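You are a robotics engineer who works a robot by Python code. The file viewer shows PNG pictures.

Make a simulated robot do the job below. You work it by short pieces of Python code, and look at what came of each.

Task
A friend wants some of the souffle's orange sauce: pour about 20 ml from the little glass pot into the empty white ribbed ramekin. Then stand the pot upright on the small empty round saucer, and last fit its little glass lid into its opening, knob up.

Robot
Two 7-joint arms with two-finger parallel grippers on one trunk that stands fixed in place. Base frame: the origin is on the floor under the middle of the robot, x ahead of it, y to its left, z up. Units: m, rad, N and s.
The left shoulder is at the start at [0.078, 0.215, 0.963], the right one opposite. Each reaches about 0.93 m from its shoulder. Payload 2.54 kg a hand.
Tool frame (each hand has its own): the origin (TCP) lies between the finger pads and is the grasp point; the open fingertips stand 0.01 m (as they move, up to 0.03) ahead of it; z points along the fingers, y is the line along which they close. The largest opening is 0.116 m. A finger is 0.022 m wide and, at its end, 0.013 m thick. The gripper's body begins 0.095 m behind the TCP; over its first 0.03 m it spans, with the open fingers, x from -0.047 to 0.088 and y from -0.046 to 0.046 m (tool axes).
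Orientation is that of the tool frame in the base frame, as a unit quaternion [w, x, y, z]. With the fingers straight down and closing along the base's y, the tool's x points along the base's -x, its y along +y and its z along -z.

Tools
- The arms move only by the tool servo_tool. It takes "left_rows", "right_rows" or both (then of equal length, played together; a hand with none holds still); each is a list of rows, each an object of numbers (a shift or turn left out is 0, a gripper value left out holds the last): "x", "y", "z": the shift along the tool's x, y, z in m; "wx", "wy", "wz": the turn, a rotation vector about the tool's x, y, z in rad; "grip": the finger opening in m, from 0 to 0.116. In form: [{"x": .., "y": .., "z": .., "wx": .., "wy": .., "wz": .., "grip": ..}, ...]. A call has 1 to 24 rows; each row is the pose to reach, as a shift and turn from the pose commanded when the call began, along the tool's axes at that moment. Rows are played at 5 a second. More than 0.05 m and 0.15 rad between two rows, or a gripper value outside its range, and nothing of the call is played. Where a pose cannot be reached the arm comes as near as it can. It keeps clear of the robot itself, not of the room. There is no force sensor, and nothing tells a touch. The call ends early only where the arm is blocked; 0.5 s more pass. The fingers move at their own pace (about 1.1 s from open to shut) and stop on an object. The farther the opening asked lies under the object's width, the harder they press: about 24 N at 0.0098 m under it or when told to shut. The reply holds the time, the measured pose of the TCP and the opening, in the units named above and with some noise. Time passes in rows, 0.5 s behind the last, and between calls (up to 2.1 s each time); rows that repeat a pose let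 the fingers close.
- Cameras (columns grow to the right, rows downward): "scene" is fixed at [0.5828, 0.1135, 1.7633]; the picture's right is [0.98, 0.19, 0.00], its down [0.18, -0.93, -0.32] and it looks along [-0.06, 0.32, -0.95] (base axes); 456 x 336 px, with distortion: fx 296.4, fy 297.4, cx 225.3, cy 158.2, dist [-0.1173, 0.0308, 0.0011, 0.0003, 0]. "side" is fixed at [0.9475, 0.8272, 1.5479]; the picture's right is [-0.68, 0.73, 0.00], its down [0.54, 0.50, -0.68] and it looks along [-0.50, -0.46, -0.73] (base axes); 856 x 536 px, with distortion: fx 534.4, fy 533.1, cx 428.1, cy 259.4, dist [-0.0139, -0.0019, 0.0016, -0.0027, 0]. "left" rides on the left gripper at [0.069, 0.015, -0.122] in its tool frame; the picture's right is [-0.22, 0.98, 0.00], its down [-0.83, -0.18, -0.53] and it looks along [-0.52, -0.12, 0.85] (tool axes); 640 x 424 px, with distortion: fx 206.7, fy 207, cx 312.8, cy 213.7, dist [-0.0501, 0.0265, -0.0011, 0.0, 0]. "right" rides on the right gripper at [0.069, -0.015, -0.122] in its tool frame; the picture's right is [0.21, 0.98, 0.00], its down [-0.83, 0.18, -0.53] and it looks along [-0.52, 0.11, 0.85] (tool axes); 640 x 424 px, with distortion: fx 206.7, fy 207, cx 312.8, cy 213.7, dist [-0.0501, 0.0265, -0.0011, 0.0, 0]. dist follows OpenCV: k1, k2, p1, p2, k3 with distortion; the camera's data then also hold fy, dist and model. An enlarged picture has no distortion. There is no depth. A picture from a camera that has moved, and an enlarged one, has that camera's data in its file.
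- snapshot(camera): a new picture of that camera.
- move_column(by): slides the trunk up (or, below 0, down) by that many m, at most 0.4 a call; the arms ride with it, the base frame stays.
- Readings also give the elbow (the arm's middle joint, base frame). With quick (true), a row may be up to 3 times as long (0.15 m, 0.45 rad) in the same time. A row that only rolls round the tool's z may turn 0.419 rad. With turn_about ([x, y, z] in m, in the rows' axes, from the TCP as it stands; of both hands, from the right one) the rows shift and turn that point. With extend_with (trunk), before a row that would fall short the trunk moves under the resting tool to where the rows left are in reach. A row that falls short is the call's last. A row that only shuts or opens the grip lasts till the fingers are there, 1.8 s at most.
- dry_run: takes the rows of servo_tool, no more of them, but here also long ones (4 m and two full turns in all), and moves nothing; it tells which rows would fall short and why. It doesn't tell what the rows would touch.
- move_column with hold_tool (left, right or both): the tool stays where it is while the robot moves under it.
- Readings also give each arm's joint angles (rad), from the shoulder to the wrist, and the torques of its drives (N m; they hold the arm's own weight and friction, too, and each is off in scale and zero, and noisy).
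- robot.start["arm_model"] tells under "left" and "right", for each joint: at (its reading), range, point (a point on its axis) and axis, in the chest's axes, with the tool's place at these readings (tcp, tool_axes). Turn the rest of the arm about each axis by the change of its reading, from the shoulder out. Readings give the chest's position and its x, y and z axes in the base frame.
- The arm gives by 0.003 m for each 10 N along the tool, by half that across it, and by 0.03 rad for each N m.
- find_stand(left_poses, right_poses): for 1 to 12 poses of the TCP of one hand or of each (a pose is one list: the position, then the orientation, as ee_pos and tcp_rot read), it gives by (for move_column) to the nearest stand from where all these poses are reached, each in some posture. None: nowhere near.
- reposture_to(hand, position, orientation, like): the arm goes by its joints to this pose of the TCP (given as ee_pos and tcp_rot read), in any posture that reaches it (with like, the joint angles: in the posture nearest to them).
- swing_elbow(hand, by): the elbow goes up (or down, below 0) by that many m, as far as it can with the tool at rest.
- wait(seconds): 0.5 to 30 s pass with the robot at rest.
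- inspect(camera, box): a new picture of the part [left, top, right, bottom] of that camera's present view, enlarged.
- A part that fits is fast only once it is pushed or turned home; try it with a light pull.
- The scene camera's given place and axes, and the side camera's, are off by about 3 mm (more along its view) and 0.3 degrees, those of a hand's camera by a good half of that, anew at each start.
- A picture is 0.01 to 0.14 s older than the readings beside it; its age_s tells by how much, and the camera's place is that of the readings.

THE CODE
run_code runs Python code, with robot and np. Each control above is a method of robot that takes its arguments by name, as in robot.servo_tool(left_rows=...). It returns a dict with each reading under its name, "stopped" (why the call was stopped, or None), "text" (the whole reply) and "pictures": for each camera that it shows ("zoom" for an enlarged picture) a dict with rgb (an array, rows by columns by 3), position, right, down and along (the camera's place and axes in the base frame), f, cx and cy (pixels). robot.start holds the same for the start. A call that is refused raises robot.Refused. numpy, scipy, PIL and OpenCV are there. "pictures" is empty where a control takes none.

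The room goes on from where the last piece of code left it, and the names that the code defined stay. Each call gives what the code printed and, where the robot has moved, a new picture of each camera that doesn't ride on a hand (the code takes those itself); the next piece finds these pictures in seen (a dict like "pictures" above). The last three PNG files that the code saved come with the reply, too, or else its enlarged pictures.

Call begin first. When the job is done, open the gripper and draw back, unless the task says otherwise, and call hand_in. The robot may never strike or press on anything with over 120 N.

Request:
begin()

```text
The code runs in /workdir/runs/start0.
time_s: 0.0
left_ee_pos: [0.3393, 0.4711, 1.0968]
left_tcp_rot: [0.0, -0.001, 1.0, 0.0]
left_gripper_width: 0.1159
left_joint angles: [0.283, 2.218, 0.194, 1.562, 2.26, -2.011, 0.122]
left_joint torques: [6.96, 9.69, 7.07, -5.04, -0.19, -0.02, -0.08]
left_elbow: [0.0394, 0.4937, 1.1728]
right_ee_pos: [0.4072, 0.0208, 1.1038]
right_tcp_rot: [-0.001, 0.0, 1.0, 0.0]
right_gripper_width: 0.1159
right_joint angles: [2.246, 0.227, -1.319, 1.407, -0.922, 2.011, -1.726]
right_joint torques: [12.98, 1.78, 5.96, -4.13, -0.06, 0.0, -0.01]
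right_elbow: [0.3433, -0.2778, 1.1835]
trunk travel left (down, up): [-0.2, 0.089]
chest position: [0.048, -0.0008, 0.9625]
chest axes: [[1.0, 0.0004, 0.0], [-0.0004, 1.0, 0.0], [0.0, 0.0, 1.0]]
at 0 s; pictures: scene, side
```

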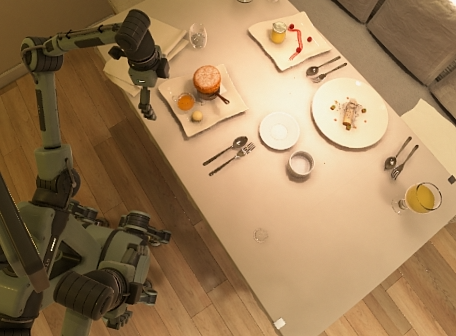

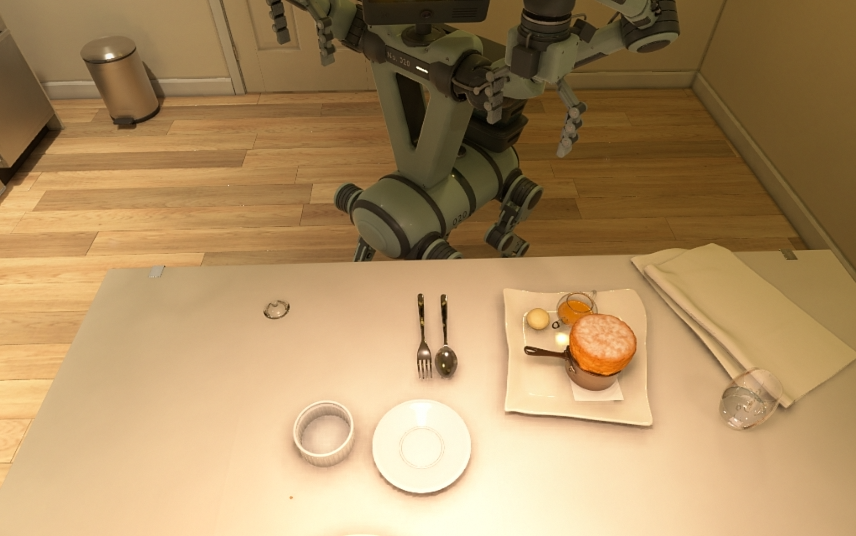

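```python
import json
from PIL import Image
def show(d):
    for k,v in d.items():
        if k not in('pictures','text','arm_model'): print(k,v)
show(robot.start)
print(robot.start['arm_model'])
for k,p in robot.start['pictures'].items():
    print(k,{a:b for a,b in p.items() if a!='rgb'})
r=robot.inspect(camera='side',box=[500,270,660,400])
print(r['text'])
Image.fromarray(r['pictures']['zoom']['rgb']).save('a.png')
print({a:b for a,b in r['pictures']['zoom'].items() if a!='rgb'})
r=robot.inspect(camera='scene',box=[150,55,250,140])
Image.fromarray(r['pictures']['zoom']['rgb']).save('b.png')
r=robot.inspect(camera='side',box=[240,280,320,340])
Image.fromarray(r['pictures']['zoom']['rgb']).save('c.png')
```

```text
stopped None
time_s 0.0
left_ee_pos [0.3393, 0.4711, 1.0968]
left_tcp_rot [0.0, -0.001, 1.0, 0.0]
left_gripper_width 0.1159
left_joint angles [0.283, 2.218, 0.194, 1.562, 2.26, -2.011, 0.122]
left_joint torques [6.96, 9.69, 7.07, -5.04, -0.19, -0.02, -0.08]
left_elbow [0.0394, 0.4937, 1.1728]
right_ee_pos [0.4072, 0.0208, 1.1038]
right_tcp_rot [-0.001, 0.0, 1.0, 0.0]
right_gripper_width 0.1159
right_joint angles [2.246, 0.227, -1.319, 1.407, -0.922, 2.011, -1.726]
right_joint torques [12.98, 1.78, 5.96, -4.13, -0.06, 0.0, -0.01]
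right_elbow [0.3433, -0.2778, 1.1835]
trunk travel left (down, up) [-0.2, 0.089]
chest position [0.048, -0.0008, 0.9625]
chest axes [[1.0, 0.0004, 0.0], [-0.0004, 1.0, 0.0], [0.0, 0.0, 1.0]]
{'left': {'at': [0.28222, 2.21779, 0.19321, 1.56224, 2.26003, -2.0101, 0.12147], 'range': [[-1.15192, 2.96706], [-0.40143, 2.56563], [-2.56563, 2.56563], [0.03491, 2.51327], [-2.86234, 2.86234], [-2.00713, 2.00713], [-3.00197, 3.00197]], 'point': [[0.03, 0.1506, 0.0], [0.03, 0.215, 0.0], [0.0124, 0.2988, 0.0608], [-0.0108, 0.492, 0.211], [0.0835, 0.4961, 0.2688], [0.2912, 0.4709, 0.3672], [0.2912, 0.4709, 0.3122]], 'axis': [[0.0, -1.0, 0.0], [0.9604, 0.0, 0.2785], [0.1679, -0.7979, -0.5789], [0.4025, 0.5915, -0.6986], [-0.8984, 0.1089, -0.4254], [-0.1205, -0.9927, 0.0003], [-0.0002, 0.0003, 1.0]], 'slides': [False, False, False, False, False, False, False], 'tcp': [0.2912, 0.4708, 0.1322], 'tool_axes': [[-1.0, -0.0006, -0.0002], [-0.0006, 1.0, -0.0003], [0.0002, -0.0003, -1.0]]}, 'right': {'at': [2.24624, 0.22742, -1.31929, 1.40621, -0.92223, 2.00992, -1.72543], 'range': [[-1.15192, 2.96706], [-0.40143, 2.56563], [-2.56563, 2.56563], [0.03491, 2.51327], [-2.86234, 2.86234], [-2.00713, 2.00713], [-3.00197, 3.00197]], 'point': [[0.03, -0.1506, 0.0], [0.03, -0.215, 0.0], [0.1098, -0.2387, 0.064], [0.2964, -0.275, 0.2198], [0.3265, -0.1853, 0.2771], [0.3587, 0.0214, 0.3756], [0.3587, 0.0214, 0.3206]], 'axis': [[0.0, -1.0, 0.0], [0.6252, 0.0, -0.7804], [0.7604, -0.2254, 0.6091], [-0.6493, -0.2425, 0.7208], [0.1392, 0.8939, 0.4261], [-0.9881, 0.154, -0.0003], [0.0005, 0.001, -1.0]], 'slides': [False, False, False, False, False, False, False], 'tcp': [0.3588, 0.0216, 0.1406], 'tool_axes': [[-1.0, -0.0001, -0.0005], [-0.0001, 1.0, 0.001], [0.0005, 0.001, -1.0]]}}
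scene {'position': array([0.5828, 0.1135, 1.7633]), 'right': array([0.9818, 0.19  , 0.    ]), 'down': array([ 0.1798, -0.9293, -0.3227]), 'along': array([-0.0613,  0.3168, -0.9465]), 'f': 296.4, 'cx': 225.3, 'cy': 158.2, 'fy': 297.4, 'dist': array([-0.1173,  0.0308,  0.0011,  0.0003,  0.    ]), 'model': 'radial', 'age_s': 0.066}
right {'position': array([0.3386, 0.0077, 1.2265]), 'right': array([-0.214 ,  0.9768,  0.0022]), 'down': array([0.8258, 0.1798, 0.5345]), 'along': array([ 0.5217,  0.1162, -0.8452]), 'f': 206.7, 'cx': 312.8, 'cy': 213.7, 'fy': 207.0, 'dist': array([-0.0501,  0.0265, -0.0011,  0.    ,  0.    ]), 'model': 'radial', 'age_s': 0.02}
left {'position': array([0.2701, 0.4856, 1.2177]), 'right': array([ 2.134e-01,  9.769e-01, -7.000e-04]), 'down': array([ 0.8265, -0.1802,  0.5333]), 'along': array([ 0.5209, -0.1144, -0.8459]), 'f': 206.7, 'cx': 312.8, 'cy': 213.7, 'fy': 207.0, 'dist': array([-0.0501,  0.0265, -0.0011,  0.    ,  0.    ]), 'model': 'radial', 'age_s': 0.018}
side {'position': array([0.9475, 0.8272, 1.5479]), 'right': array([-0.6789,  0.7343,  0.    ]), 'down': array([ 0.5364,  0.496 , -0.6828]), 'along': array([-0.5014, -0.4635, -0.7306]), 'f': 534.4, 'cx': 428.1, 'cy': 259.4, 'fy': 533.1, 'dist': array([-0.0139, -0.0019,  0.0016, -0.0027,  0.    ]), 'model': 'radial', 'age_s': 0.106}
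4.10 times; it has an f, cx and cy of its own
{'position': array([0.9475, 0.8272, 1.5479]), 'right': array([-0.6789,  0.7343,  0.    ]), 'down': array([ 0.5364,  0.496 , -0.6828]), 'along': array([-0.5014, -0.4635, -0.7306]), 'f': 2189.8, 'cx': -198.1, 'cy': -43.1, 'age_s': 0.106}
at 0 s; pictures: a.png, b.png, c.png
```

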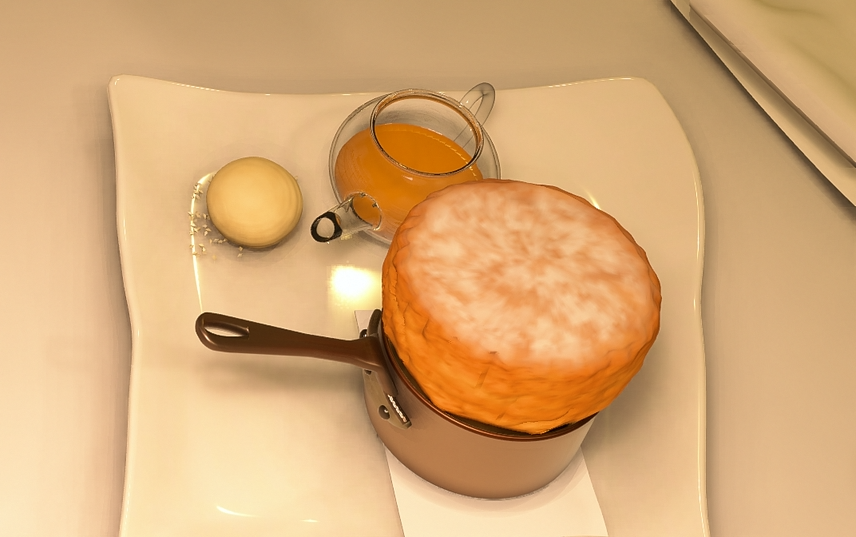

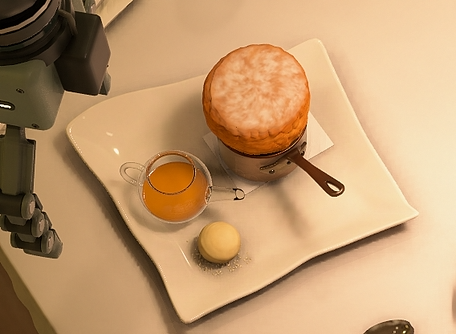

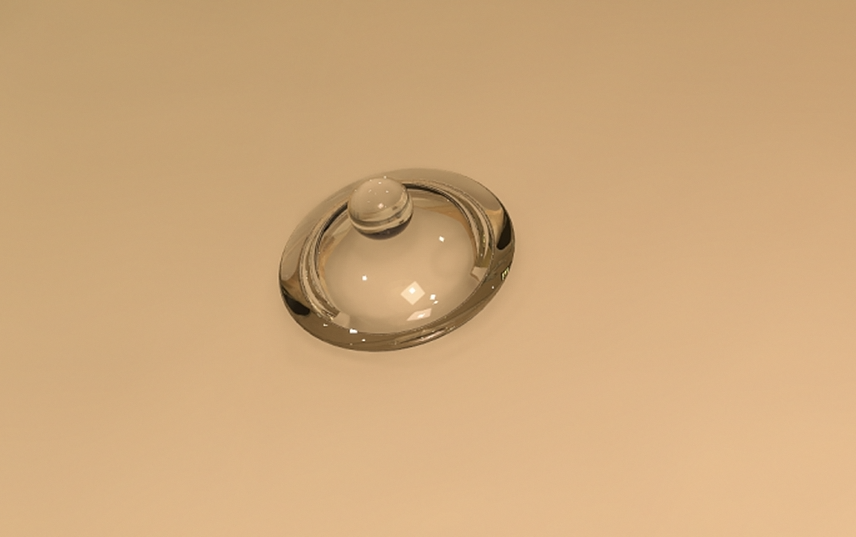

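```python
import cv2, pickle
from scipy.spatial.transform import Rotation as Rot
from scipy.optimize import least_squares
from PIL import ImageDraw
np.set_printoptions(precision=4,suppress=True,linewidth=150)
def Kof(p):
    return np.array([[p['f'],0,p['cx']],[0,p.get('fy',p['f']),p['cy']],[0,0,1.]])
def Rof(p): return np.array([p['right'],p['down'],p['along']],float)
def dof(p):
    d=p.get('dist',None)
    return np.zeros(5) if d is None else np.array(d,float)
def ray(p,uv):
    n=cv2.undistortPointsIter(np.array([[uv]],float),Kof(p),dof(p),None,None,(cv2.TERM_CRITERIA_COUNT|cv2.TERM_CRITERIA_EPS,100,1e-9))[0,0]
    d=Rof(p).T@np.array([n[0],n[1],1.]); return np.array(p['position'],float),d/np.linalg.norm(d)
def proj(p,X):
    X=np.atleast_2d(np.array(X,float)); c=(X-np.array(p['position']))@Rof(p).T
    uv,_=cv2.projectPoints(c,np.zeros(3),np.zeros(3),Kof(p),dof(p)); return uv[:,0]
def onz(p,uv,z):
    o,d=ray(p,uv); return o+d*(z-o[2])/d[2]
def tri(*a):
    A=np.zeros((3,3));b=np.zeros(3);rs=[]
    for p,uv in a:
        o,d=ray(p,uv);M=np.eye(3)-np.outer(d,d);A+=M;b+=M@o;rs.append((o,M))
    X=np.linalg.solve(A,b); return X,[round(float(np.linalg.norm(M@(X-o))),4) for o,M in rs]
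P={}
def zoom(cam,box,name):
    r=robot.inspect(camera=cam,box=[int(v) for v in box]); p=r['pictures']['zoom']; P[name]=p
    Image.fromarray(p['rgb']).save(name+'.png'); return p
def snap(cam,name):
    r=robot.snapshot(camera=cam); p=r['pictures'][cam]; P[name]=p
    Image.fromarray(p['rgb']).save(name+'.png'); return p
zoom('side',[535,275,620,345],'s_pot')
zoom('scene',[163,80,213,125],'c_pot')
snap('left','l0')
```

```text
at 0 s; pictures: s_pot.png, c_pot.png, l0.png
```

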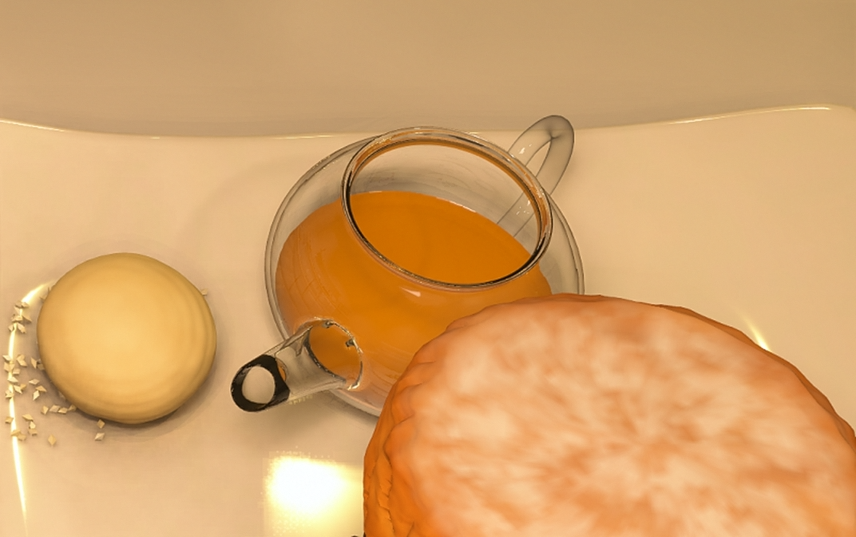

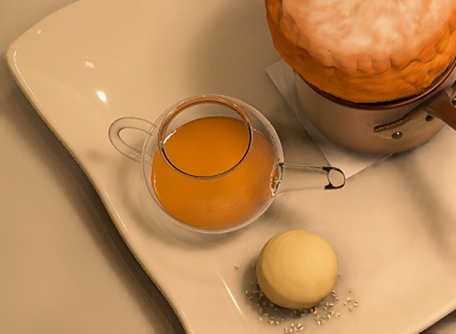

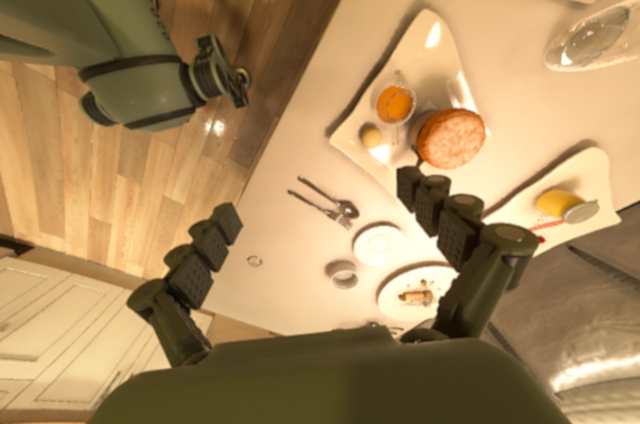

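```python
zoom('side',[280,385,485,505],'s_ram')
zoom('scene',[250,105,330,190],'c_ram')
zoom('scene',[240,220,280,252],'c_lid')
```

```text
at 0 s; pictures: s_ram.png, c_ram.png, c_lid.png
```

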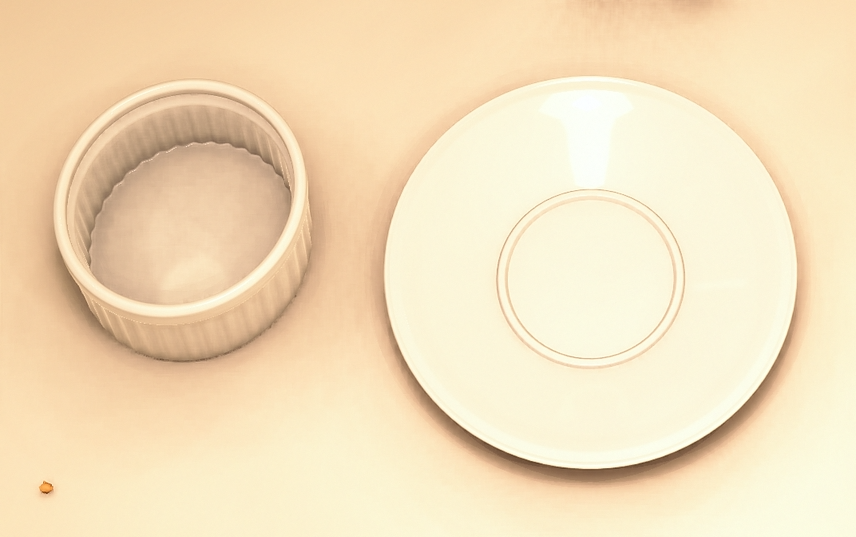

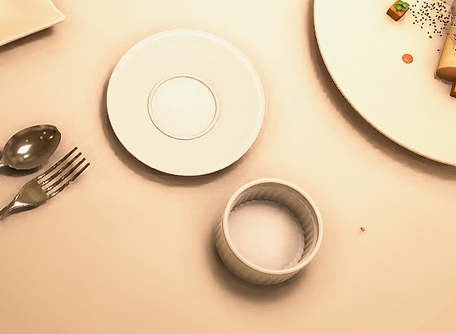

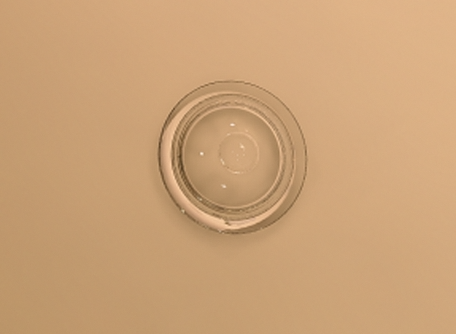

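```python
print('rim c',tri((P['s_pot'],(447,207)),(P['c_pot'],(205.5,137))))
print('spout',tri((P['s_pot'],(259,384)),(P['c_pot'],(335,178))))
print('ball',tri((P['s_pot'],(127,338)),(P['c_pot'],(297,269))))
print('handle',tri((P['s_pot'],(563,122)),(P['c_pot'],(113,128))))
print('crumb',tri((P['s_ram'],(46,487)),(P['c_ram'],(362.5,229.5))))
print('saucer well',tri((P['s_ram'],(590.5,278)),(P['c_ram'],(183.5,106.5))))
print('saucer rim',tri((P['s_ram'],(590.5,271)),(P['c_ram'],(186,102))))
print('ram rim',tri((P['s_ram'],(181,198)),(P['c_ram'],(272.5,226))))
zoom('side',[240,280,320,340],'s_lid')
print('lid knob',tri((P['s_lid'],(381,206)),(P['c_lid'],(239,153))))
print('lid rim',tri((P['s_lid'],(397,259)),(P['c_lid'],(233,157))))
def circfit(views,x0):
    # horizontal circle cx,cy,z,r
    def res(x):
        out=[]
        for p,pts in views:
            for uv in pts:
                q=onz(p,uv,x[2]); out.append(np.hypot(q[0]-x[0],q[1]-x[1])-x[3])
        return out
    s=least_squares(res,x0); return s.x,np.std(s.fun)
print('pot rim',circfit([(P['s_pot'],[(342,190),(552,222),(420,127),(470,290),(365,145),(530,265),(380,262),(510,152)]),(P['c_pot'],[(158,140),(253,135),(205,95),(205,179),(172,107),(240,167)])],[.38,.44,.8,.02]))
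print('ram rim',circfit([(P['s_ram'],[(54,215),(308,185),(195,79),(165,318),(100,115),(270,280)]),(P['c_ram'],[(222,226),(323,228),(270,178),(272,275)])],[.38,.44,.8,.02]))
print('saucer rim',circfit([(P['s_ram'],[(385,270),(797,270),(590,76),(590,468)]),(P['c_ram'],[(107,102),(265,102),(186,29),(186,176)])],[.38,.44,.8,.02]))
print('saucer well',circfit([(P['s_ram'],[(497,278),(685,278),(590,190),(590,368)]),(P['c_ram'],[(147,106),(220,106),(184,73),(184,140)])],[.38,.44,.8,.02]))
print('lid',circfit([(P['s_lid'],[(278,280),(516,240),(425,168),(370,351)]),(P['c_lid'],[(158,157),(308,157),(233,80),(233,234)])],[.38,.44,.8,.02]))
```

```text
rim c (array([0.3342, 0.628 , 0.8138]), [0.0031, 0.0031])
spout (array([0.4009, 0.6221, 0.8065]), [0.0027, 0.0027])
ball (array([0.3877, 0.5835, 0.7758]), [0.0032, 0.0032])
handle (array([0.2834, 0.631 , 0.8016]), [0.0027, 0.0027])
crumb (array([0.877, 0.499, 0.754]), [0.0033, 0.0033])
saucer well (array([0.6975, 0.5875, 0.7594]), [0.0034, 0.0034])
saucer rim (array([0.6983, 0.5884, 0.7681]), [0.0035, 0.0035])
ram rim (array([0.7864, 0.4712, 0.7951]), [0.0034, 0.0034])
lid knob (array([0.6866, 0.2068, 0.776 ]), [0.003, 0.003])
lid rim (array([0.6868, 0.2068, 0.7585]), [0.0032, 0.0032])
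pot rim (array([0.3344, 0.6284, 0.8138, 0.024 ]), np.float64(0.002718724066295007))
ram rim (array([0.786 , 0.4705, 0.7968, 0.0453]), np.float64(0.002128949088373079))
saucer rim (array([0.6972, 0.5873, 0.7733, 0.0742]), np.float64(0.002404212606750305))
saucer well (array([0.6974, 0.5876, 0.7603, 0.0344]), np.float64(0.0024039537782715096))
lid (array([-126.2357,   63.2329,    1.6218,  141.6648]), np.float64(0.002075694414610938))
at 0 s; pictures: s_lid.png
```

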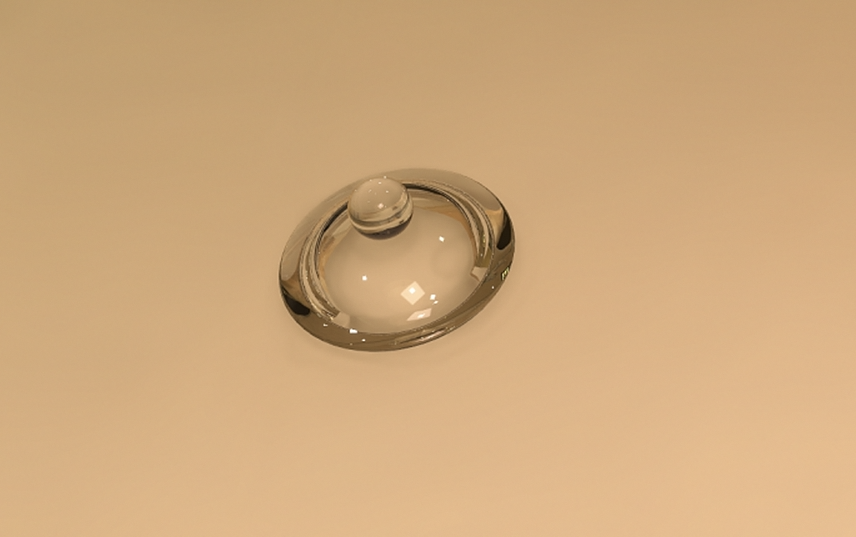

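```python
AM=robot.start['arm_model']
chest=np.array(robot.start['chest position'])
def fk(hand,q,ch=None,full=False):
    m=AM[hand]; T=np.eye(4); pts=[]
    for i in range(7):
        a=np.array(m['axis'][i]);a=a/np.linalg.norm(a);p=np.array(m['point'][i])
        pts.append(T[:3,:3]@p+T[:3,3])
        Ri=Rot.from_rotvec(a*(q[i]-m['at'][i])).as_matrix();Ti=np.eye(4);Ti[:3,:3]=Ri;Ti[:3,3]=p-Ri@p
        T=T@Ti
    c=chest if ch is None else ch
    pos=T[:3,:3]@np.array(m['tcp'])+T[:3,3]+c
    R=T[:3,:3]@np.array(m['tool_axes']).T
    if full: return pos,R,np.array(pts)+c
    return pos,R
def ik(hand,pos,R,q0,w=0.002,margin=0.05):
    rg=np.array(AM[hand]['range']); lo,hi=rg[:,0]+margin,rg[:,1]-margin
    q0=np.clip(q0,lo+1e-4,hi-1e-4)
    def f(q):
        p,Rr=fk(hand,q); return np.r_[p-pos,0.3*Rot.from_matrix(Rr@R.T).as_rotvec(),w*(q-q0)]
    s=least_squares(f,q0,bounds=(lo,hi)); return s.x,np.linalg.norm(s.fun[:6])
def ori(az,tilt,top=True):
    a,t=np.radians([az,tilt])
    z=np.array([np.sin(t)*np.cos(a),np.sin(t)*np.sin(a),-np.cos(t)])
    x=np.array([np.cos(t)*np.cos(a),np.cos(t)*np.sin(a),np.sin(t)])*(1 if top else -1)
    return np.column_stack([x,np.cross(z,x),z])
def q2R(q): return Rot.from_quat([q[1],q[2],q[3],q[0]]).as_matrix()
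def R2q(R):
    q=Rot.from_matrix(R).as_quat(); return [float(q[3]),float(q[0]),float(q[1]),float(q[2])]
rng=np.random.default_rng(0)
rg=np.array(AM['left']['range'])
for top in (True,False):
    print('top',top)
    sols=[]
    for k in range(14):
        q,e=ik('left',np.array([0.334,0.628,0.79]),ori(-5,50,top),rng.uniform(rg[:,0],rg[:,1]))
        if e<0.002: print(q,fk('left',q,full=True)[2][3])
```

```text
top True
[ 1.0118  2.3199 -1.5064  1.8891 -0.3677  0.5359 -1.2498] [-0.1111  0.4841  1.0823]
[-0.0109  0.6084  1.3491  1.8895 -1.9979  1.9571 -0.7016] [0.0794 0.4302 0.6864]
[ 1.3362  2.3139 -1.5795  1.89    2.3369 -0.6618  2.2278] [-0.1381  0.4854  1.014 ]
[-0.0112  0.6087  1.349   1.8895 -1.9976  1.9571 -0.7012] [0.0793 0.4303 0.6864]
[-1.032   0.7781  1.4048  1.8895 -1.3951  1.1542 -0.6026] [-0.1225  0.4739  0.8388]
[ 2.9171  0.6664  1.8005  1.8893  1.2753  1.0124 -2.4607] [0.141  0.4458 1.218 ]
[ 2.3597  0.5643  1.7713  1.8894  1.6339  1.4859 -2.5186] [0.2818 0.4179 1.1622]
[ 1.2834  2.3139 -1.5674  1.8897 -0.7439  0.6363 -0.9579] [-0.135   0.4854  1.0255]
[ 1.8752  2.3393 -1.6954  1.8896 -1.2533  0.9883 -0.6497] [-0.1398  0.4796  0.8915]
[-0.4014  0.681   1.3429  1.8897 -1.7442  1.6435 -0.6017] [-0.0193  0.4496  0.7216]
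top False
[2.3817 0.5683 1.7736 1.889  1.6205 1.4668 0.622 ] [0.2769 0.419  1.166 ]
[-0.0515  0.6165  1.3464  1.8891  1.1736 -1.9251 -0.686 ] [0.0684 0.4324 0.6883]
[-0.5252  0.7031  1.3481  1.8891  1.4677 -1.5438 -0.5882] [-0.0457  0.4553  0.7401]
[ 1.0552  2.3181 -1.5159  1.8889 -0.4352  0.5478  1.9458] [-0.1157  0.4845  1.0735]
[1.9772 0.5064 1.7144 1.8892 1.8804 1.8229 0.6865] [0.3515 0.4012 1.0772]
[ 1.8191  0.4885  1.6847  1.8888 -1.1435 -1.957  -2.4   ] [0.3692 0.3959 1.034 ]
[-0.4604  0.692   1.3449  1.8889  1.4315 -1.5959 -0.5946] [-0.0322  0.4525  0.7301]
[2.4651 0.5829 1.7821 1.8892 1.5697 1.3933 0.6201] [0.2575 0.4231 1.1794]
[-1.0209  0.7772  1.4031  1.8888 -1.4011  1.1626  2.5401] [-0.1213  0.4736  0.8364]
[-0.0107  0.6087  1.3489  1.8892 -1.9979  1.9571  2.44  ] [0.0795 0.4303 0.6864]
at 0 s; pictures: none, as the robot has not moved
```

```python
zoom('side',[620,230,856,450],'s_gl')
zoom('scene',[100,0,240,130],'c_gl')
zoom('left',[330,50,500,190],'l_z0')
S=robot.start['pictures']
print('glass',tri((S['side'],(752,399)),(S['scene'],(198,37))))
print('souffle top',tri((S['side'],(602,338)),(S['scene'],(207,76))))
print('wall',onz(S['scene'],(5,82),0),onz(S['scene'],(100,25),0))
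print('table edge',[onz(S['side'],u,0.75) for u in [(108,269),(500,259),(830,250)]])
```

```text
glass (array([0.3132, 0.9232, 0.8043]), [0.0005, 0.0005])
souffle top (array([0.4055, 0.7051, 0.8576]), [0.0066, 0.0066])
wall [-1.258   0.9806  0.    ] [-0.7043  1.597   0.    ]
table edge [array([ 0.8559, -0.1343,  0.75  ]), array([0.2991, 0.4283, 0.75  ]), array([-0.1973,  0.9248,  0.75  ])]
at 0 s; pictures: s_gl.png, c_gl.png, l_z0.png
```

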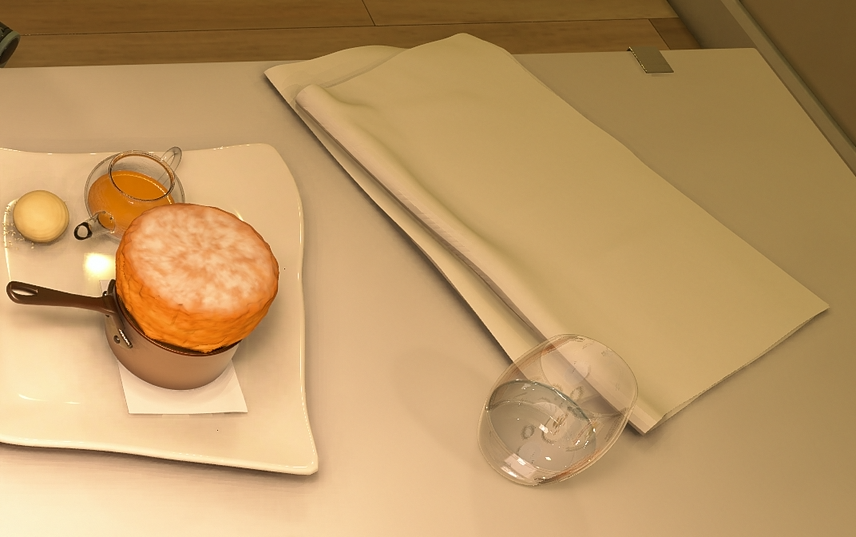

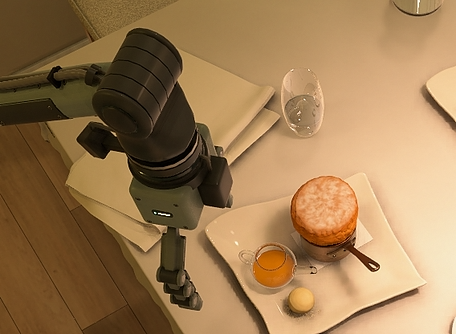

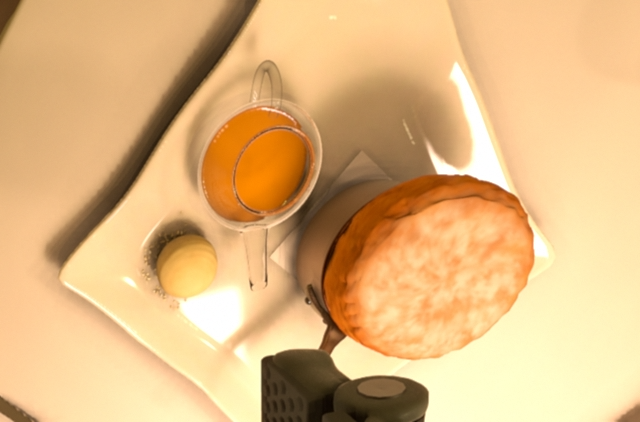

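```python
way=[([.30,.60,1.02],-5,50),([.334,.628,.79],-5,50),([.334,.628,.92],-5,50),([.5,.5,.92],0,50),([.72,.45,.85],15,50),([.72,.45,.86],15,10),([.72,.45,.85],15,50),([.697,.587,.85],20,50),([.697,.587,.79],20,50)]
for seed in ([1.0118,2.3199,-1.5064,1.8891,-0.3677,0.5359,-1.2498],[1.3362,2.3139,-1.5795,1.89,2.3369,-0.6618,2.2278],[2.9171,0.6664,1.8005,1.8893,1.2753,1.0124,-2.4607]):
    q=np.array(seed);prev=way[0]
    print()
    for w in way:
        for s in np.linspace(0.2,1,5):
            p=np.array(prev[0])*(1-s)+np.array(w[0])*s
            q,e=ik('left',p,ori(prev[1]*(1-s)+w[1]*s,prev[2]*(1-s)+w[2]*s),q)
        prev=w
        print(w,q,round(e,4),fk('left',q,full=True)[2][3])
```

```text
([0.3, 0.6, 1.02], -5, 50) [ 1.0792  2.5155 -0.9572  1.8228 -0.5705  1.0449 -0.7159] 0.0 [-0.1582  0.4325  1.102 ]
([0.334, 0.628, 0.79], -5, 50) [ 1.2621  2.3139 -1.5626  1.8895 -0.7181  0.6265 -0.9771] 0.0 [-0.1336  0.4854  1.0301]
([0.334, 0.628, 0.92], -5, 50) [ 1.1296  2.3843 -1.1909  1.8413 -0.6654  0.8526 -0.8032] 0.0 [-0.1373  0.4681  1.0724]
([0.5, 0.5, 0.92], 0, 50) [ 0.3748  2.3702 -0.6375  2.059  -0.792   0.2965 -0.1713] 0.0 [0.0041 0.4667 1.1942]
([0.72, 0.45, 0.85], 15, 50) [-0.6221  2.4642  0.1203  1.6134 -1.8487  0.3471  1.3365] 0.0 [0.2539 0.4318 1.1738]
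([0.72, 0.45, 0.86], 15, 10) [-1.0737  2.5156  0.7556  0.7571 -0.9763  1.3733  0.2219] 0.0 [0.3413 0.4082 1.0888]
([0.72, 0.45, 0.85], 15, 50) [-0.7809  2.1597  0.5608  1.6134 -1.9619  0.6618  1.1118] 0.0 [0.233  0.4994 1.0949]
([0.697, 0.587, 0.85], 20, 50) [-0.7327  1.9946  0.5097  1.4252 -1.7862  0.6128  0.7597] 0.0 [0.1931 0.5293 1.0644]
([0.697, 0.587, 0.79], 20, 50) [-0.8553  1.9958  0.4956  1.4296 -1.9247  0.5036  0.9166] 0.0 [0.2049 0.5292 1.0496]

([0.3, 0.6, 1.02], -5, 50) [ 1.111   2.4973 -0.951   1.8229  2.5318 -1.0628  2.4565] 0.0 [-0.1589  0.4374  1.0927]
([0.334, 0.628, 0.79], -5, 50) [ 1.2963  2.3138 -1.5706  1.8896  2.3831 -0.6425  2.1941] 0.0 [-0.1358  0.4855  1.0227]
([0.334, 0.628, 0.92], -5, 50) [ 1.1662  2.3737 -1.1939  1.8414  2.4353 -0.8712  2.3682] 0.0 [-0.1387  0.4707  1.0633]
([0.5, 0.5, 0.92], 0, 50) [ 0.3688  2.376  -0.638   2.0591  2.3714 -0.2913  2.952 ] 0.0 [0.0049 0.4653 1.196 ]
([0.72, 0.45, 0.85], 15, 50) [-0.6002  2.5156 -0.0881  1.5752  2.8123 -0.0151  2.952 ] 0.0507 [0.254  0.4207 1.1845]
([0.72, 0.45, 0.86], 15, 10) [-1.0304  2.5156  0.4177  0.6693  2.6193 -1.3035  2.952 ] 0.076 [0.3347 0.4128 1.0952]
([0.72, 0.45, 0.85], 15, 50) [-0.6003  2.5156 -0.0881  1.5751  2.8123 -0.0151  2.952 ] 0.0507 [0.254  0.4207 1.1845]
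([0.697, 0.587, 0.85], 20, 50) [-0.6008  2.4381 -0.1996  1.4034  2.8123 -0.1148  2.952 ] 0.0194 [0.2436 0.4437 1.1695]
([0.697, 0.587, 0.79], 20, 50) [-0.7245  2.4054 -0.1599  1.4114  2.8123 -0.0003  2.952 ] 0.0159 [0.2632 0.4516 1.1421]

([0.3, 0.6, 1.02], -5, 50) [ 2.917   0.1894  1.557   1.8227  1.1064  1.4475 -2.0263] 0.0 [0.1534 0.2997 1.294 ]
([0.334, 0.628, 0.79], -5, 50) [ 2.8183  0.6481  1.8005  1.8894  1.3451  1.092  -2.4854] 0.0 [0.1672 0.441  1.2146]
([0.334, 0.628, 0.92], -5, 50) [ 2.8538  0.3864  1.6921  1.8413  1.2201  1.2689 -2.1908] 0.0 [0.1702 0.3644 1.2656]
([0.5, 0.5, 0.92], 0, 50) [ 2.6941  0.0198  2.1169  2.0589  1.5936  0.971  -2.0152] 0.0 [0.2386 0.2382 1.2732]
([0.72, 0.45, 0.85], 15, 50) [ 2.2878 -0.1081  2.4539  1.6133  1.8921  0.4972 -1.5701] 0.0 [0.3514 0.189  1.1805]
([0.72, 0.45, 0.86], 15, 10) [ 1.964   0.0231  2.0579  0.7567  1.0188  1.3872 -0.4187] 0.0 [0.4044 0.2399 1.0879]
([0.72, 0.45, 0.85], 15, 50) [ 2.1485 -0.2429  2.239   1.6132  1.9719  0.6823 -1.4444] 0.0 [0.3725 0.1452 1.1398]
([0.697, 0.587, 0.85], 20, 50) [ 2.0923  0.0328  2.1407  1.425   1.8849  0.7314 -1.4251] 0.0 [0.3862 0.2424 1.1272]
([0.697, 0.587, 0.79], 20, 50) [ 1.9996  0.0586  2.1943  1.4294  2.0468  0.708  -1.5678] 0.0 [0.3997 0.2508 1.0968]
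at 0 s; pictures: none, as the robot has not moved
```

```python
CMD={}; LAST={}
def upd(r):
    LAST.update({k:v for k,v in r.items() if k not in ('pictures',)})
    return r
upd(robot.start)
def meas(h): return np.array(LAST[h+'_ee_pos']),q2R(LAST[h+'_tcp_rot'])
for h in ('left','right'): CMD[h]=meas(h)
def rep(h='left'):
    p,R=meas(h); pc,Rc=CMD[h]
    print(h,'t',LAST['time_s'],'pos',p,'err mm',np.round((p-pc)*1000,1),'rot err deg',np.round(np.degrees(Rot.from_matrix(R@Rc.T).as_rotvec()),2),'grip',LAST[h+'_gripper_width'],'stopped',LAST['stopped'])
    print('   q',LAST[h+'_joint angles'],'tq',LAST[h+'_joint torques'],'elbow',LAST[h+'_elbow'],'chest',LAST['chest position'])
def repost(h,pos,R,like=None):
    kw={} if like is None else {'like':[float(v) for v in like]}
    r=upd(robot.reposture_to(hand=h,position=[float(v) for v in pos],orientation=R2q(R),**kw))
    CMD[h]=(np.array(pos,float),R); rep(h); return r
def mkrows(h,poses,grips=None):
    p0,R0=CMD[h]; rows=[]
    for i,(p,R) in enumerate(poses):
        d=R0.T@(p-p0); w=Rot.from_matrix(R0.T@R).as_rotvec()
        row=dict(x=float(d[0]),y=float(d[1]),z=float(d[2]),wx=float(w[0]),wy=float(w[1]),wz=float(w[2]))
        if grips is not None and grips[i] is not None: row['grip']=float(grips[i])
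        rows.append(row)
    return rows
def play(h,poses,grips=None):
    for i in range(0,len(poses),24):
        ps=poses[i:i+24]; g=None if grips is None else grips[i:i+24]
        r=upd(robot.servo_tool(**{h+'_rows':mkrows(h,ps,g)}))
        CMD[h]=ps[-1]
        if r['stopped'] or np.linalg.norm(meas(h)[0]-ps[-1][0])>0.008:
            print('!!',r['text']); CMD[h]=meas(h); raise RuntimeError('stopped')
    return r
def path(a,b,step=0.03,rstep=0.1,smooth=True,nmin=1):
    p0,R0=a;p1,R1=b;p1=np.array(p1,float)
    w=Rot.from_matrix(R0.T@R1).as_rotvec()
    n=max(np.linalg.norm(p1-p0)/step,np.linalg.norm(w)/rstep)
    n=max(nmin,int(np.ceil(n*(1.57 if smooth else 1))))
    out=[]
    for i in range(1,n+1):
        s=i/n
        if smooth: s=0.5-0.5*np.cos(np.pi*s)
        out.append((p0+(p1-p0)*s,R0@Rot.from_rotvec(w*s).as_matrix()))
    return out
def move(h,pos,R=None,grip=None,step=0.04,rstep=0.12,smooth=True,nmin=1,quiet=False):
    R=CMD[h][1] if R is None else R
    ps=path(CMD[h],(pos,R),step,rstep,smooth,nmin)
    r=play(h,ps,None if grip is None else [grip]*len(ps))
    if not quiet: rep(h)
    return r
def gripto(h,g,n=3):
    r=play(h,[CMD[h]]*n,[g]*n); rep(h); return r
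def dry(h,wps):
    r=robot.dry_run(**{h+'_rows':mkrows(h,[(np.array(p,float),R) for p,R in wps])}); print(r['text']); return r
tp=np.array([.33,.56,1.06]);tR=ori(-5,55)
q,e=ik('left',tp,tR,np.array([0.8,2.4,-0.9,1.9,-0.6,0.9,-0.7]),margin=0.1);print(q,e)
r=repost('left',tp,tR,q);print(r['text'])
snap('left','l1')
```

```text
[ 1.1393  2.4656 -0.8261  1.897  -0.6476  1.0086 -0.5183] 1.3727919737272453e-05
left t 4.6 pos [0.3299 0.5592 1.0604] err mm [-0.1 -0.8  0.4] rot err deg [ 0.12 -0.24  0.03] grip 0.1159 stopped None
   q [1.148, 2.464, -0.831, 1.904, -0.654, 1.005, -0.515] tq [-4.87, 4.58, 9.52, -4.32, 0.35, -1.33, -0.01] elbow [-0.1564, 0.4443, 1.0839] chest [0.048, -0.0009, 0.9627]
time_s: 4.6
left_ee_pos: [0.3299, 0.5592, 1.0604]
left_tcp_rot: [0.019, 0.885, -0.039, 0.463]
left_gripper_width: 0.1159
left_joint angles: [1.148, 2.464, -0.831, 1.904, -0.654, 1.005, -0.515]
left_joint torques: [-4.87, 4.58, 9.52, -4.32, 0.35, -1.33, -0.01]
left_elbow: [-0.1564, 0.4443, 1.0839]
right_ee_pos: [0.4071, 0.0206, 1.1039]
right_tcp_rot: [-0.001, 0.0, 1.0, 0.0]
right_gripper_width: 0.1159
right_joint angles: [2.246, 0.227, -1.319, 1.407, -0.922, 2.009, -1.726]
right_joint torques: [13.29, 1.75, 6.13, -3.84, -0.05, -0.05, 0.05]
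right_elbow: [0.3433, -0.2778, 1.1835]
trunk travel left (down, up): [-0.2, 0.089]
chest position: [0.048, -0.0009, 0.9627]
chest axes: [[1.0, 0.0, 0.0001], [0.0, 1.0, 0.0002], [-0.0001, -0.0002, 1.0]]
at 5 s; pictures: scene, side, l1.png
```

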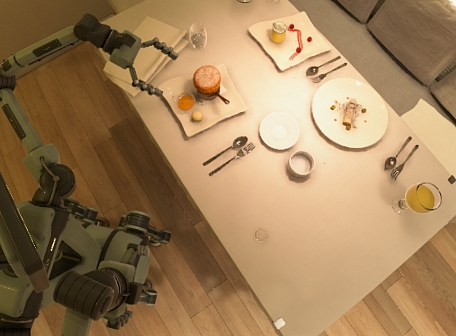

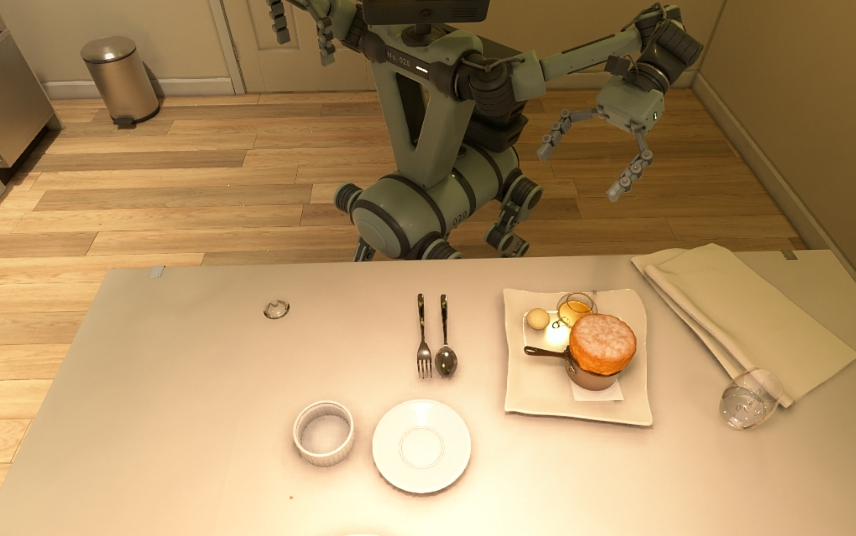

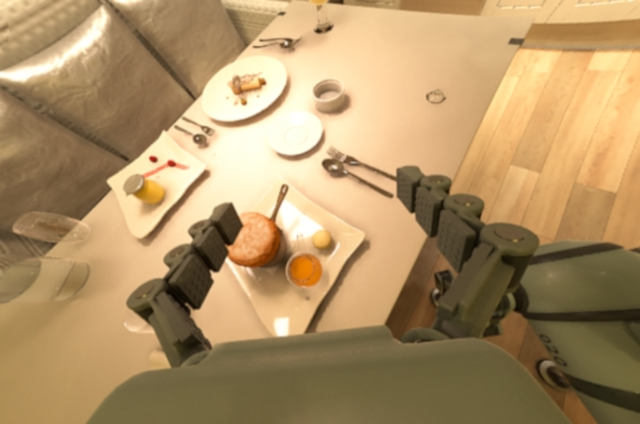

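```python
def zoomat(cam,X,half,name,aspect=1.5):
    p=robot.snapshot(camera=cam)['pictures'][cam]
    u,v=proj(p,X)[0]; H,W=p['rgb'].shape[:2]
    box=[max(0,u-half*aspect),max(0,v-half),min(W,u+half*aspect),min(H,v+half)]
    return zoom(cam,np.round(box),name)
POT=np.array([.334,.628,.79])
move('left',[.36,.625,.94],ori(-5,45))
zoomat('left',POT,65,'pa')
move('left',[.27,.633,.88],ori(-5,55))
zoomat('left',POT,70,'pb')
snap('left','l2')
```

```text
left t 6.2 pos [0.3629 0.6262 0.9392] err mm [ 2.9  1.2 -0.8] rot err deg [-0.21  0.04 -0.18] grip 0.1159 stopped None
   q [1.162, 2.253, -1.051, 1.784, -0.885, 1.012, -0.562] tq [-1.78, 5.52, 10.99, -3.14, 0.26, -1.18, 0.03] elbow [-0.1097, 0.5003, 1.0554] chest [0.048, -0.0008, 0.9623]
left t 7.7 pos [0.2719 0.6322 0.8791] err mm [ 1.9 -0.8 -0.9] rot err deg [ 0.03 -0.08 -0.28] grip 0.1159 stopped None
   q [1.524, 2.494, -1.431, 1.887, -0.806, 0.96, -0.89] tq [-7.55, 0.35, 10.66, -0.62, 0.62, -0.81, -0.05] elbow [-0.1902, 0.4452, 0.9794] chest [0.0488, -0.0002, 0.9636]
at 8 s; pictures: scene, side, pa.png, pb.png, l2.png
```

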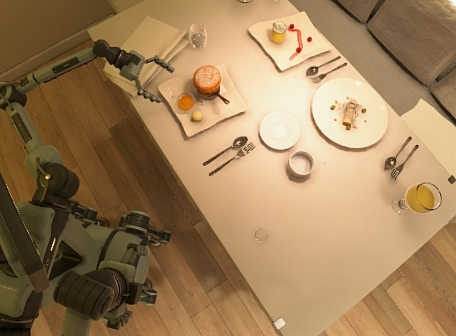

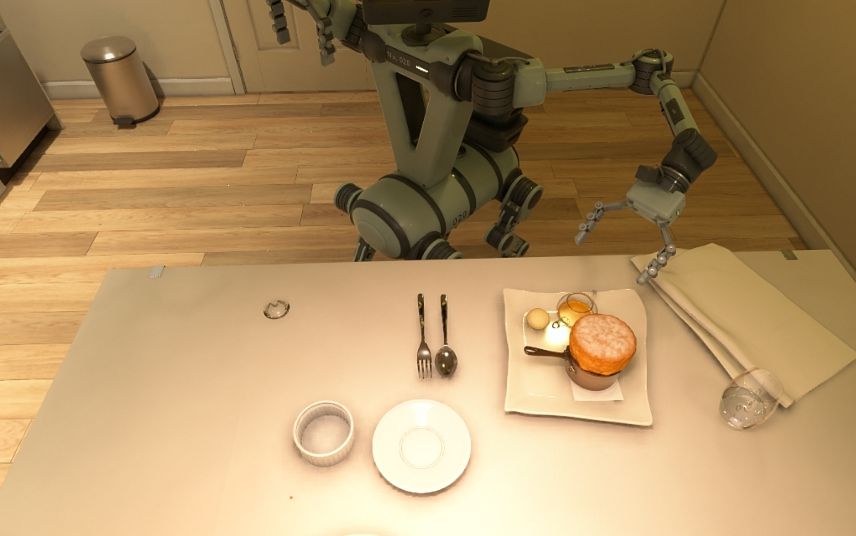

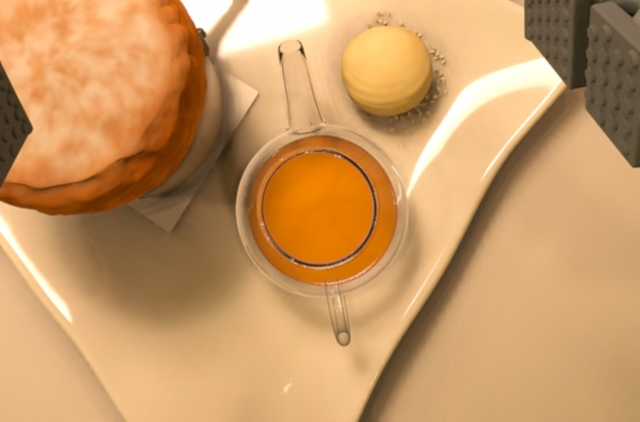

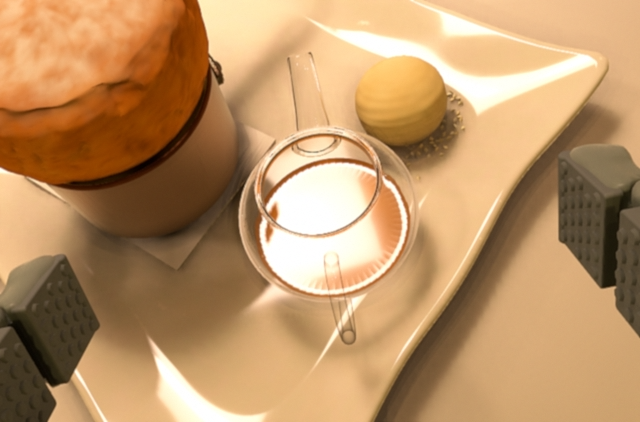

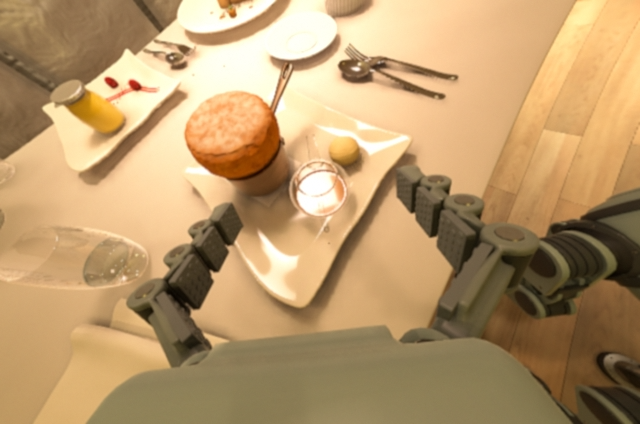

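```python
upd(robot.wait(seconds=1));rep()
zoomat('left',POT,55,'pb2')
pa,pb=P['pa'],P['pb']
print(pa['position'],pb['position'],P['pb2']['position'])
print('ball',tri((pa,(386,70)),(pb,(401,100))))
print('handle',tri((pa,(344,338)),(pb,(348,336))))
print('spout',tri((pa,(290,44)),(pb,(300,54))))
print('paper corner',tri((pa,(168,232)),(pb,(178,269))))
print('rim',circfit([(pa,[(260,208),(380,209),(320,148),(320,269)]),(pb,[(255,183),(383,180),(319,127),(319,237)])],[.334,.628,.81,.024]))
print('rim c',tri((pa,(320,208.5)),(pb,(319,182))))
print('rim c',tri((pa,(320,208.5)),(P['s_pot'],(447,207))))
print('rim c',tri((pa,(320,208.5)),(P['c_pot'],(205.5,137))))
print('rim c',tri((pa,(320,208.5)),(pb,(319,182)),(P['s_pot'],(447,207)),(P['c_pot'],(205.5,137))))
for u in [(236,210),(410,210),(322,123),(322,297)]: print(onz(pa,u,0.785))
for u in [(249,210),(398,210),(322,136),(322,285)]: print(onz(pa,u,0.78))
```

```text
left t 8.7 pos [0.272  0.6317 0.8792] err mm [ 2.  -1.3 -0.8] rot err deg [-0.02  0.02 -0.18] grip 0.1159 stopped None
   q [1.522, 2.494, -1.429, 1.888, -0.806, 0.96, -0.887] tq [-7.76, 0.22, 10.84, -1.05, 0.55, -0.91, -0.08] elbow [-0.1867, 0.4404, 0.9817] chest [0.0488, -0.0002, 0.9636]
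[0.3218 0.6148 1.0739] [0.2091 0.6221 1.0036] [0.2089 0.6217 1.0057]
ball (array([0.3869, 0.5813, 0.776 ]), [0.0006, 0.0006])
handle (array([0.2814, 0.6303, 0.789 ]), [0.0005, 0.0005])
spout (array([0.4028, 0.6197, 0.8042]), [0.0007, 0.0007])
paper corner (array([0.342 , 0.6991, 0.7629]), [0.0013, 0.0013])
rim (array([0.3331, 0.6256, 0.8145, 0.0232]), np.float64(0.0002605829329211929))
rim c (array([0.3327, 0.6254, 0.8137]), [0.0003, 0.0003])
rim c (array([0.333 , 0.6256, 0.8083]), [0.0003, 0.0003])
rim c (array([0.333 , 0.6257, 0.8216]), [0.0007, 0.0007])
rim c (array([0.3334, 0.6267, 0.8131]), [0.0012, 0.0016, 0.003, 0.0039])
[0.3423 0.6626 0.785 ]
[0.324  0.5904 0.785 ]
[0.3696 0.6163 0.785 ]
[0.2985 0.6356 0.785 ]
[0.3412 0.6577 0.78  ]
[0.3253 0.5948 0.78  ]
[0.3647 0.6178 0.78  ]
[0.3028 0.6347 0.78  ]
at 9 s; pictures: scene, side, pb2.png
```

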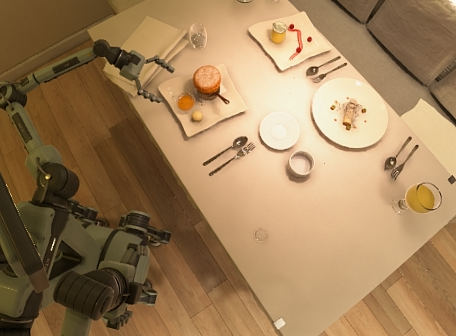

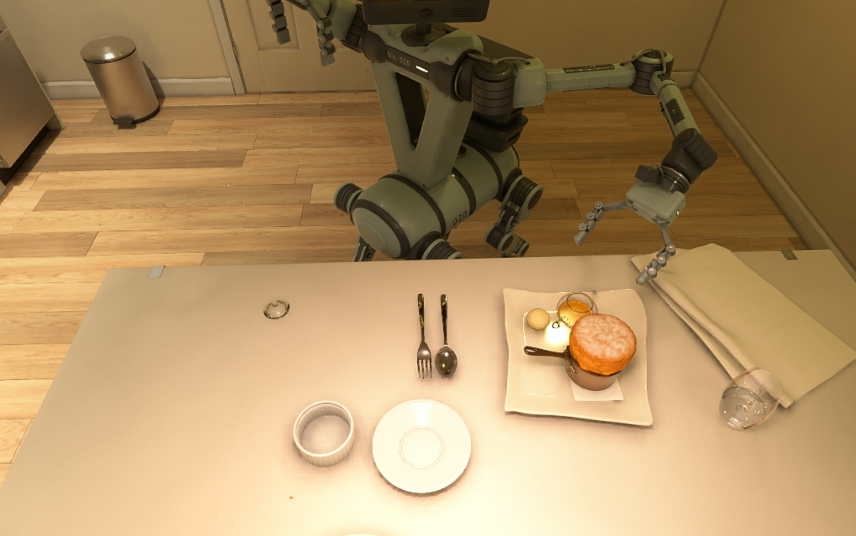

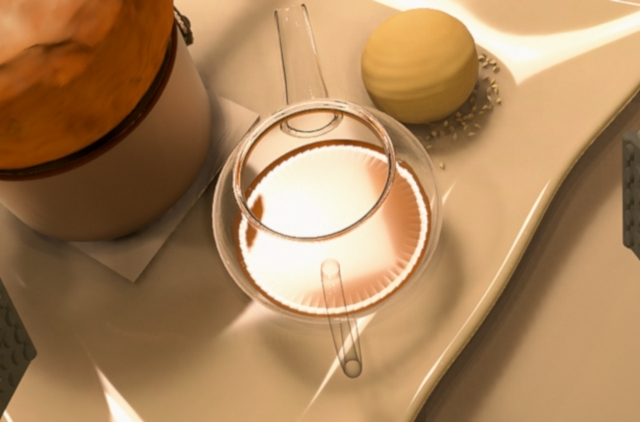

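```python
CAMOFF={'left':np.array([0.069,0.015,-0.122]),'right':np.array([0.069,-0.015,-0.122])}
move('left',[.27,.64,.97],ori(-5,55))
Rr=ori(70,80,False); camp=np.array([.305,.385,.805]); tp=camp-Rr@CAMOFF['right']; print(tp)
rgr=np.array(AM['right']['range'])
q=np.array(LAST['right_joint angles'])
a=CMD['right']
wps=[(np.array([.42,.30,1.02]),ori(50,60,False)),(tp+[0,0,.1],Rr),(tp,Rr)]
for w in wps:
    for p,R in path(a,w,0.05,0.2,False): q,e=ik('right',p,R,q)
    a=w; print(q,e,fk('right',q,full=True)[2][[3,5]])
dry('right',wps)
```

```text
left t 9.8 pos [0.27   0.6384 0.9705] err mm [ 0.  -1.6  0.5] rot err deg [-0.06  0.18 -0.33] grip 0.1159 stopped None
   q [1.403, 2.457, -1.166, 1.785, -0.733, 1.103, -0.784] tq [-6.01, 1.78, 10.08, -2.09, 0.53, -1.13, -0.05] elbow [-0.1773, 0.4529, 1.0134] chest [0.0488, -0.0003, 0.9636]
[0.3361 0.5143 0.8518]
[ 2.106  -0.0316 -1.4493  1.8302 -2.0213  1.0667 -1.8323] 6.91790888561883e-06 [[ 0.3771 -0.1849  1.1427]
 [ 0.2892  0.1441  1.1375]]
[ 1.7117 -0.3514 -1.5706  1.606  -2.812   0.6654 -1.6833] 0.052523677653936784 [[ 0.3965 -0.0765  1.0077]
 [ 0.2879  0.2459  0.9924]]
[ 1.2376 -0.3514 -1.5025  1.5503 -2.8123  0.6542 -2.1806] 0.05990772517045247 [[ 0.3825 -0.0766  0.8586]
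 [ 0.3038  0.2508  0.9103]]
right hand would fall short: row 2, 3 (row 2: joint 2 at its end (1 is at the shoulder); short by 0.052 m and 0.105 rad; no clear posture reaches the last pose from here; with extend_with the robot looks for a place from which the rows are in reach)
at 10 s; pictures: scene, side
```

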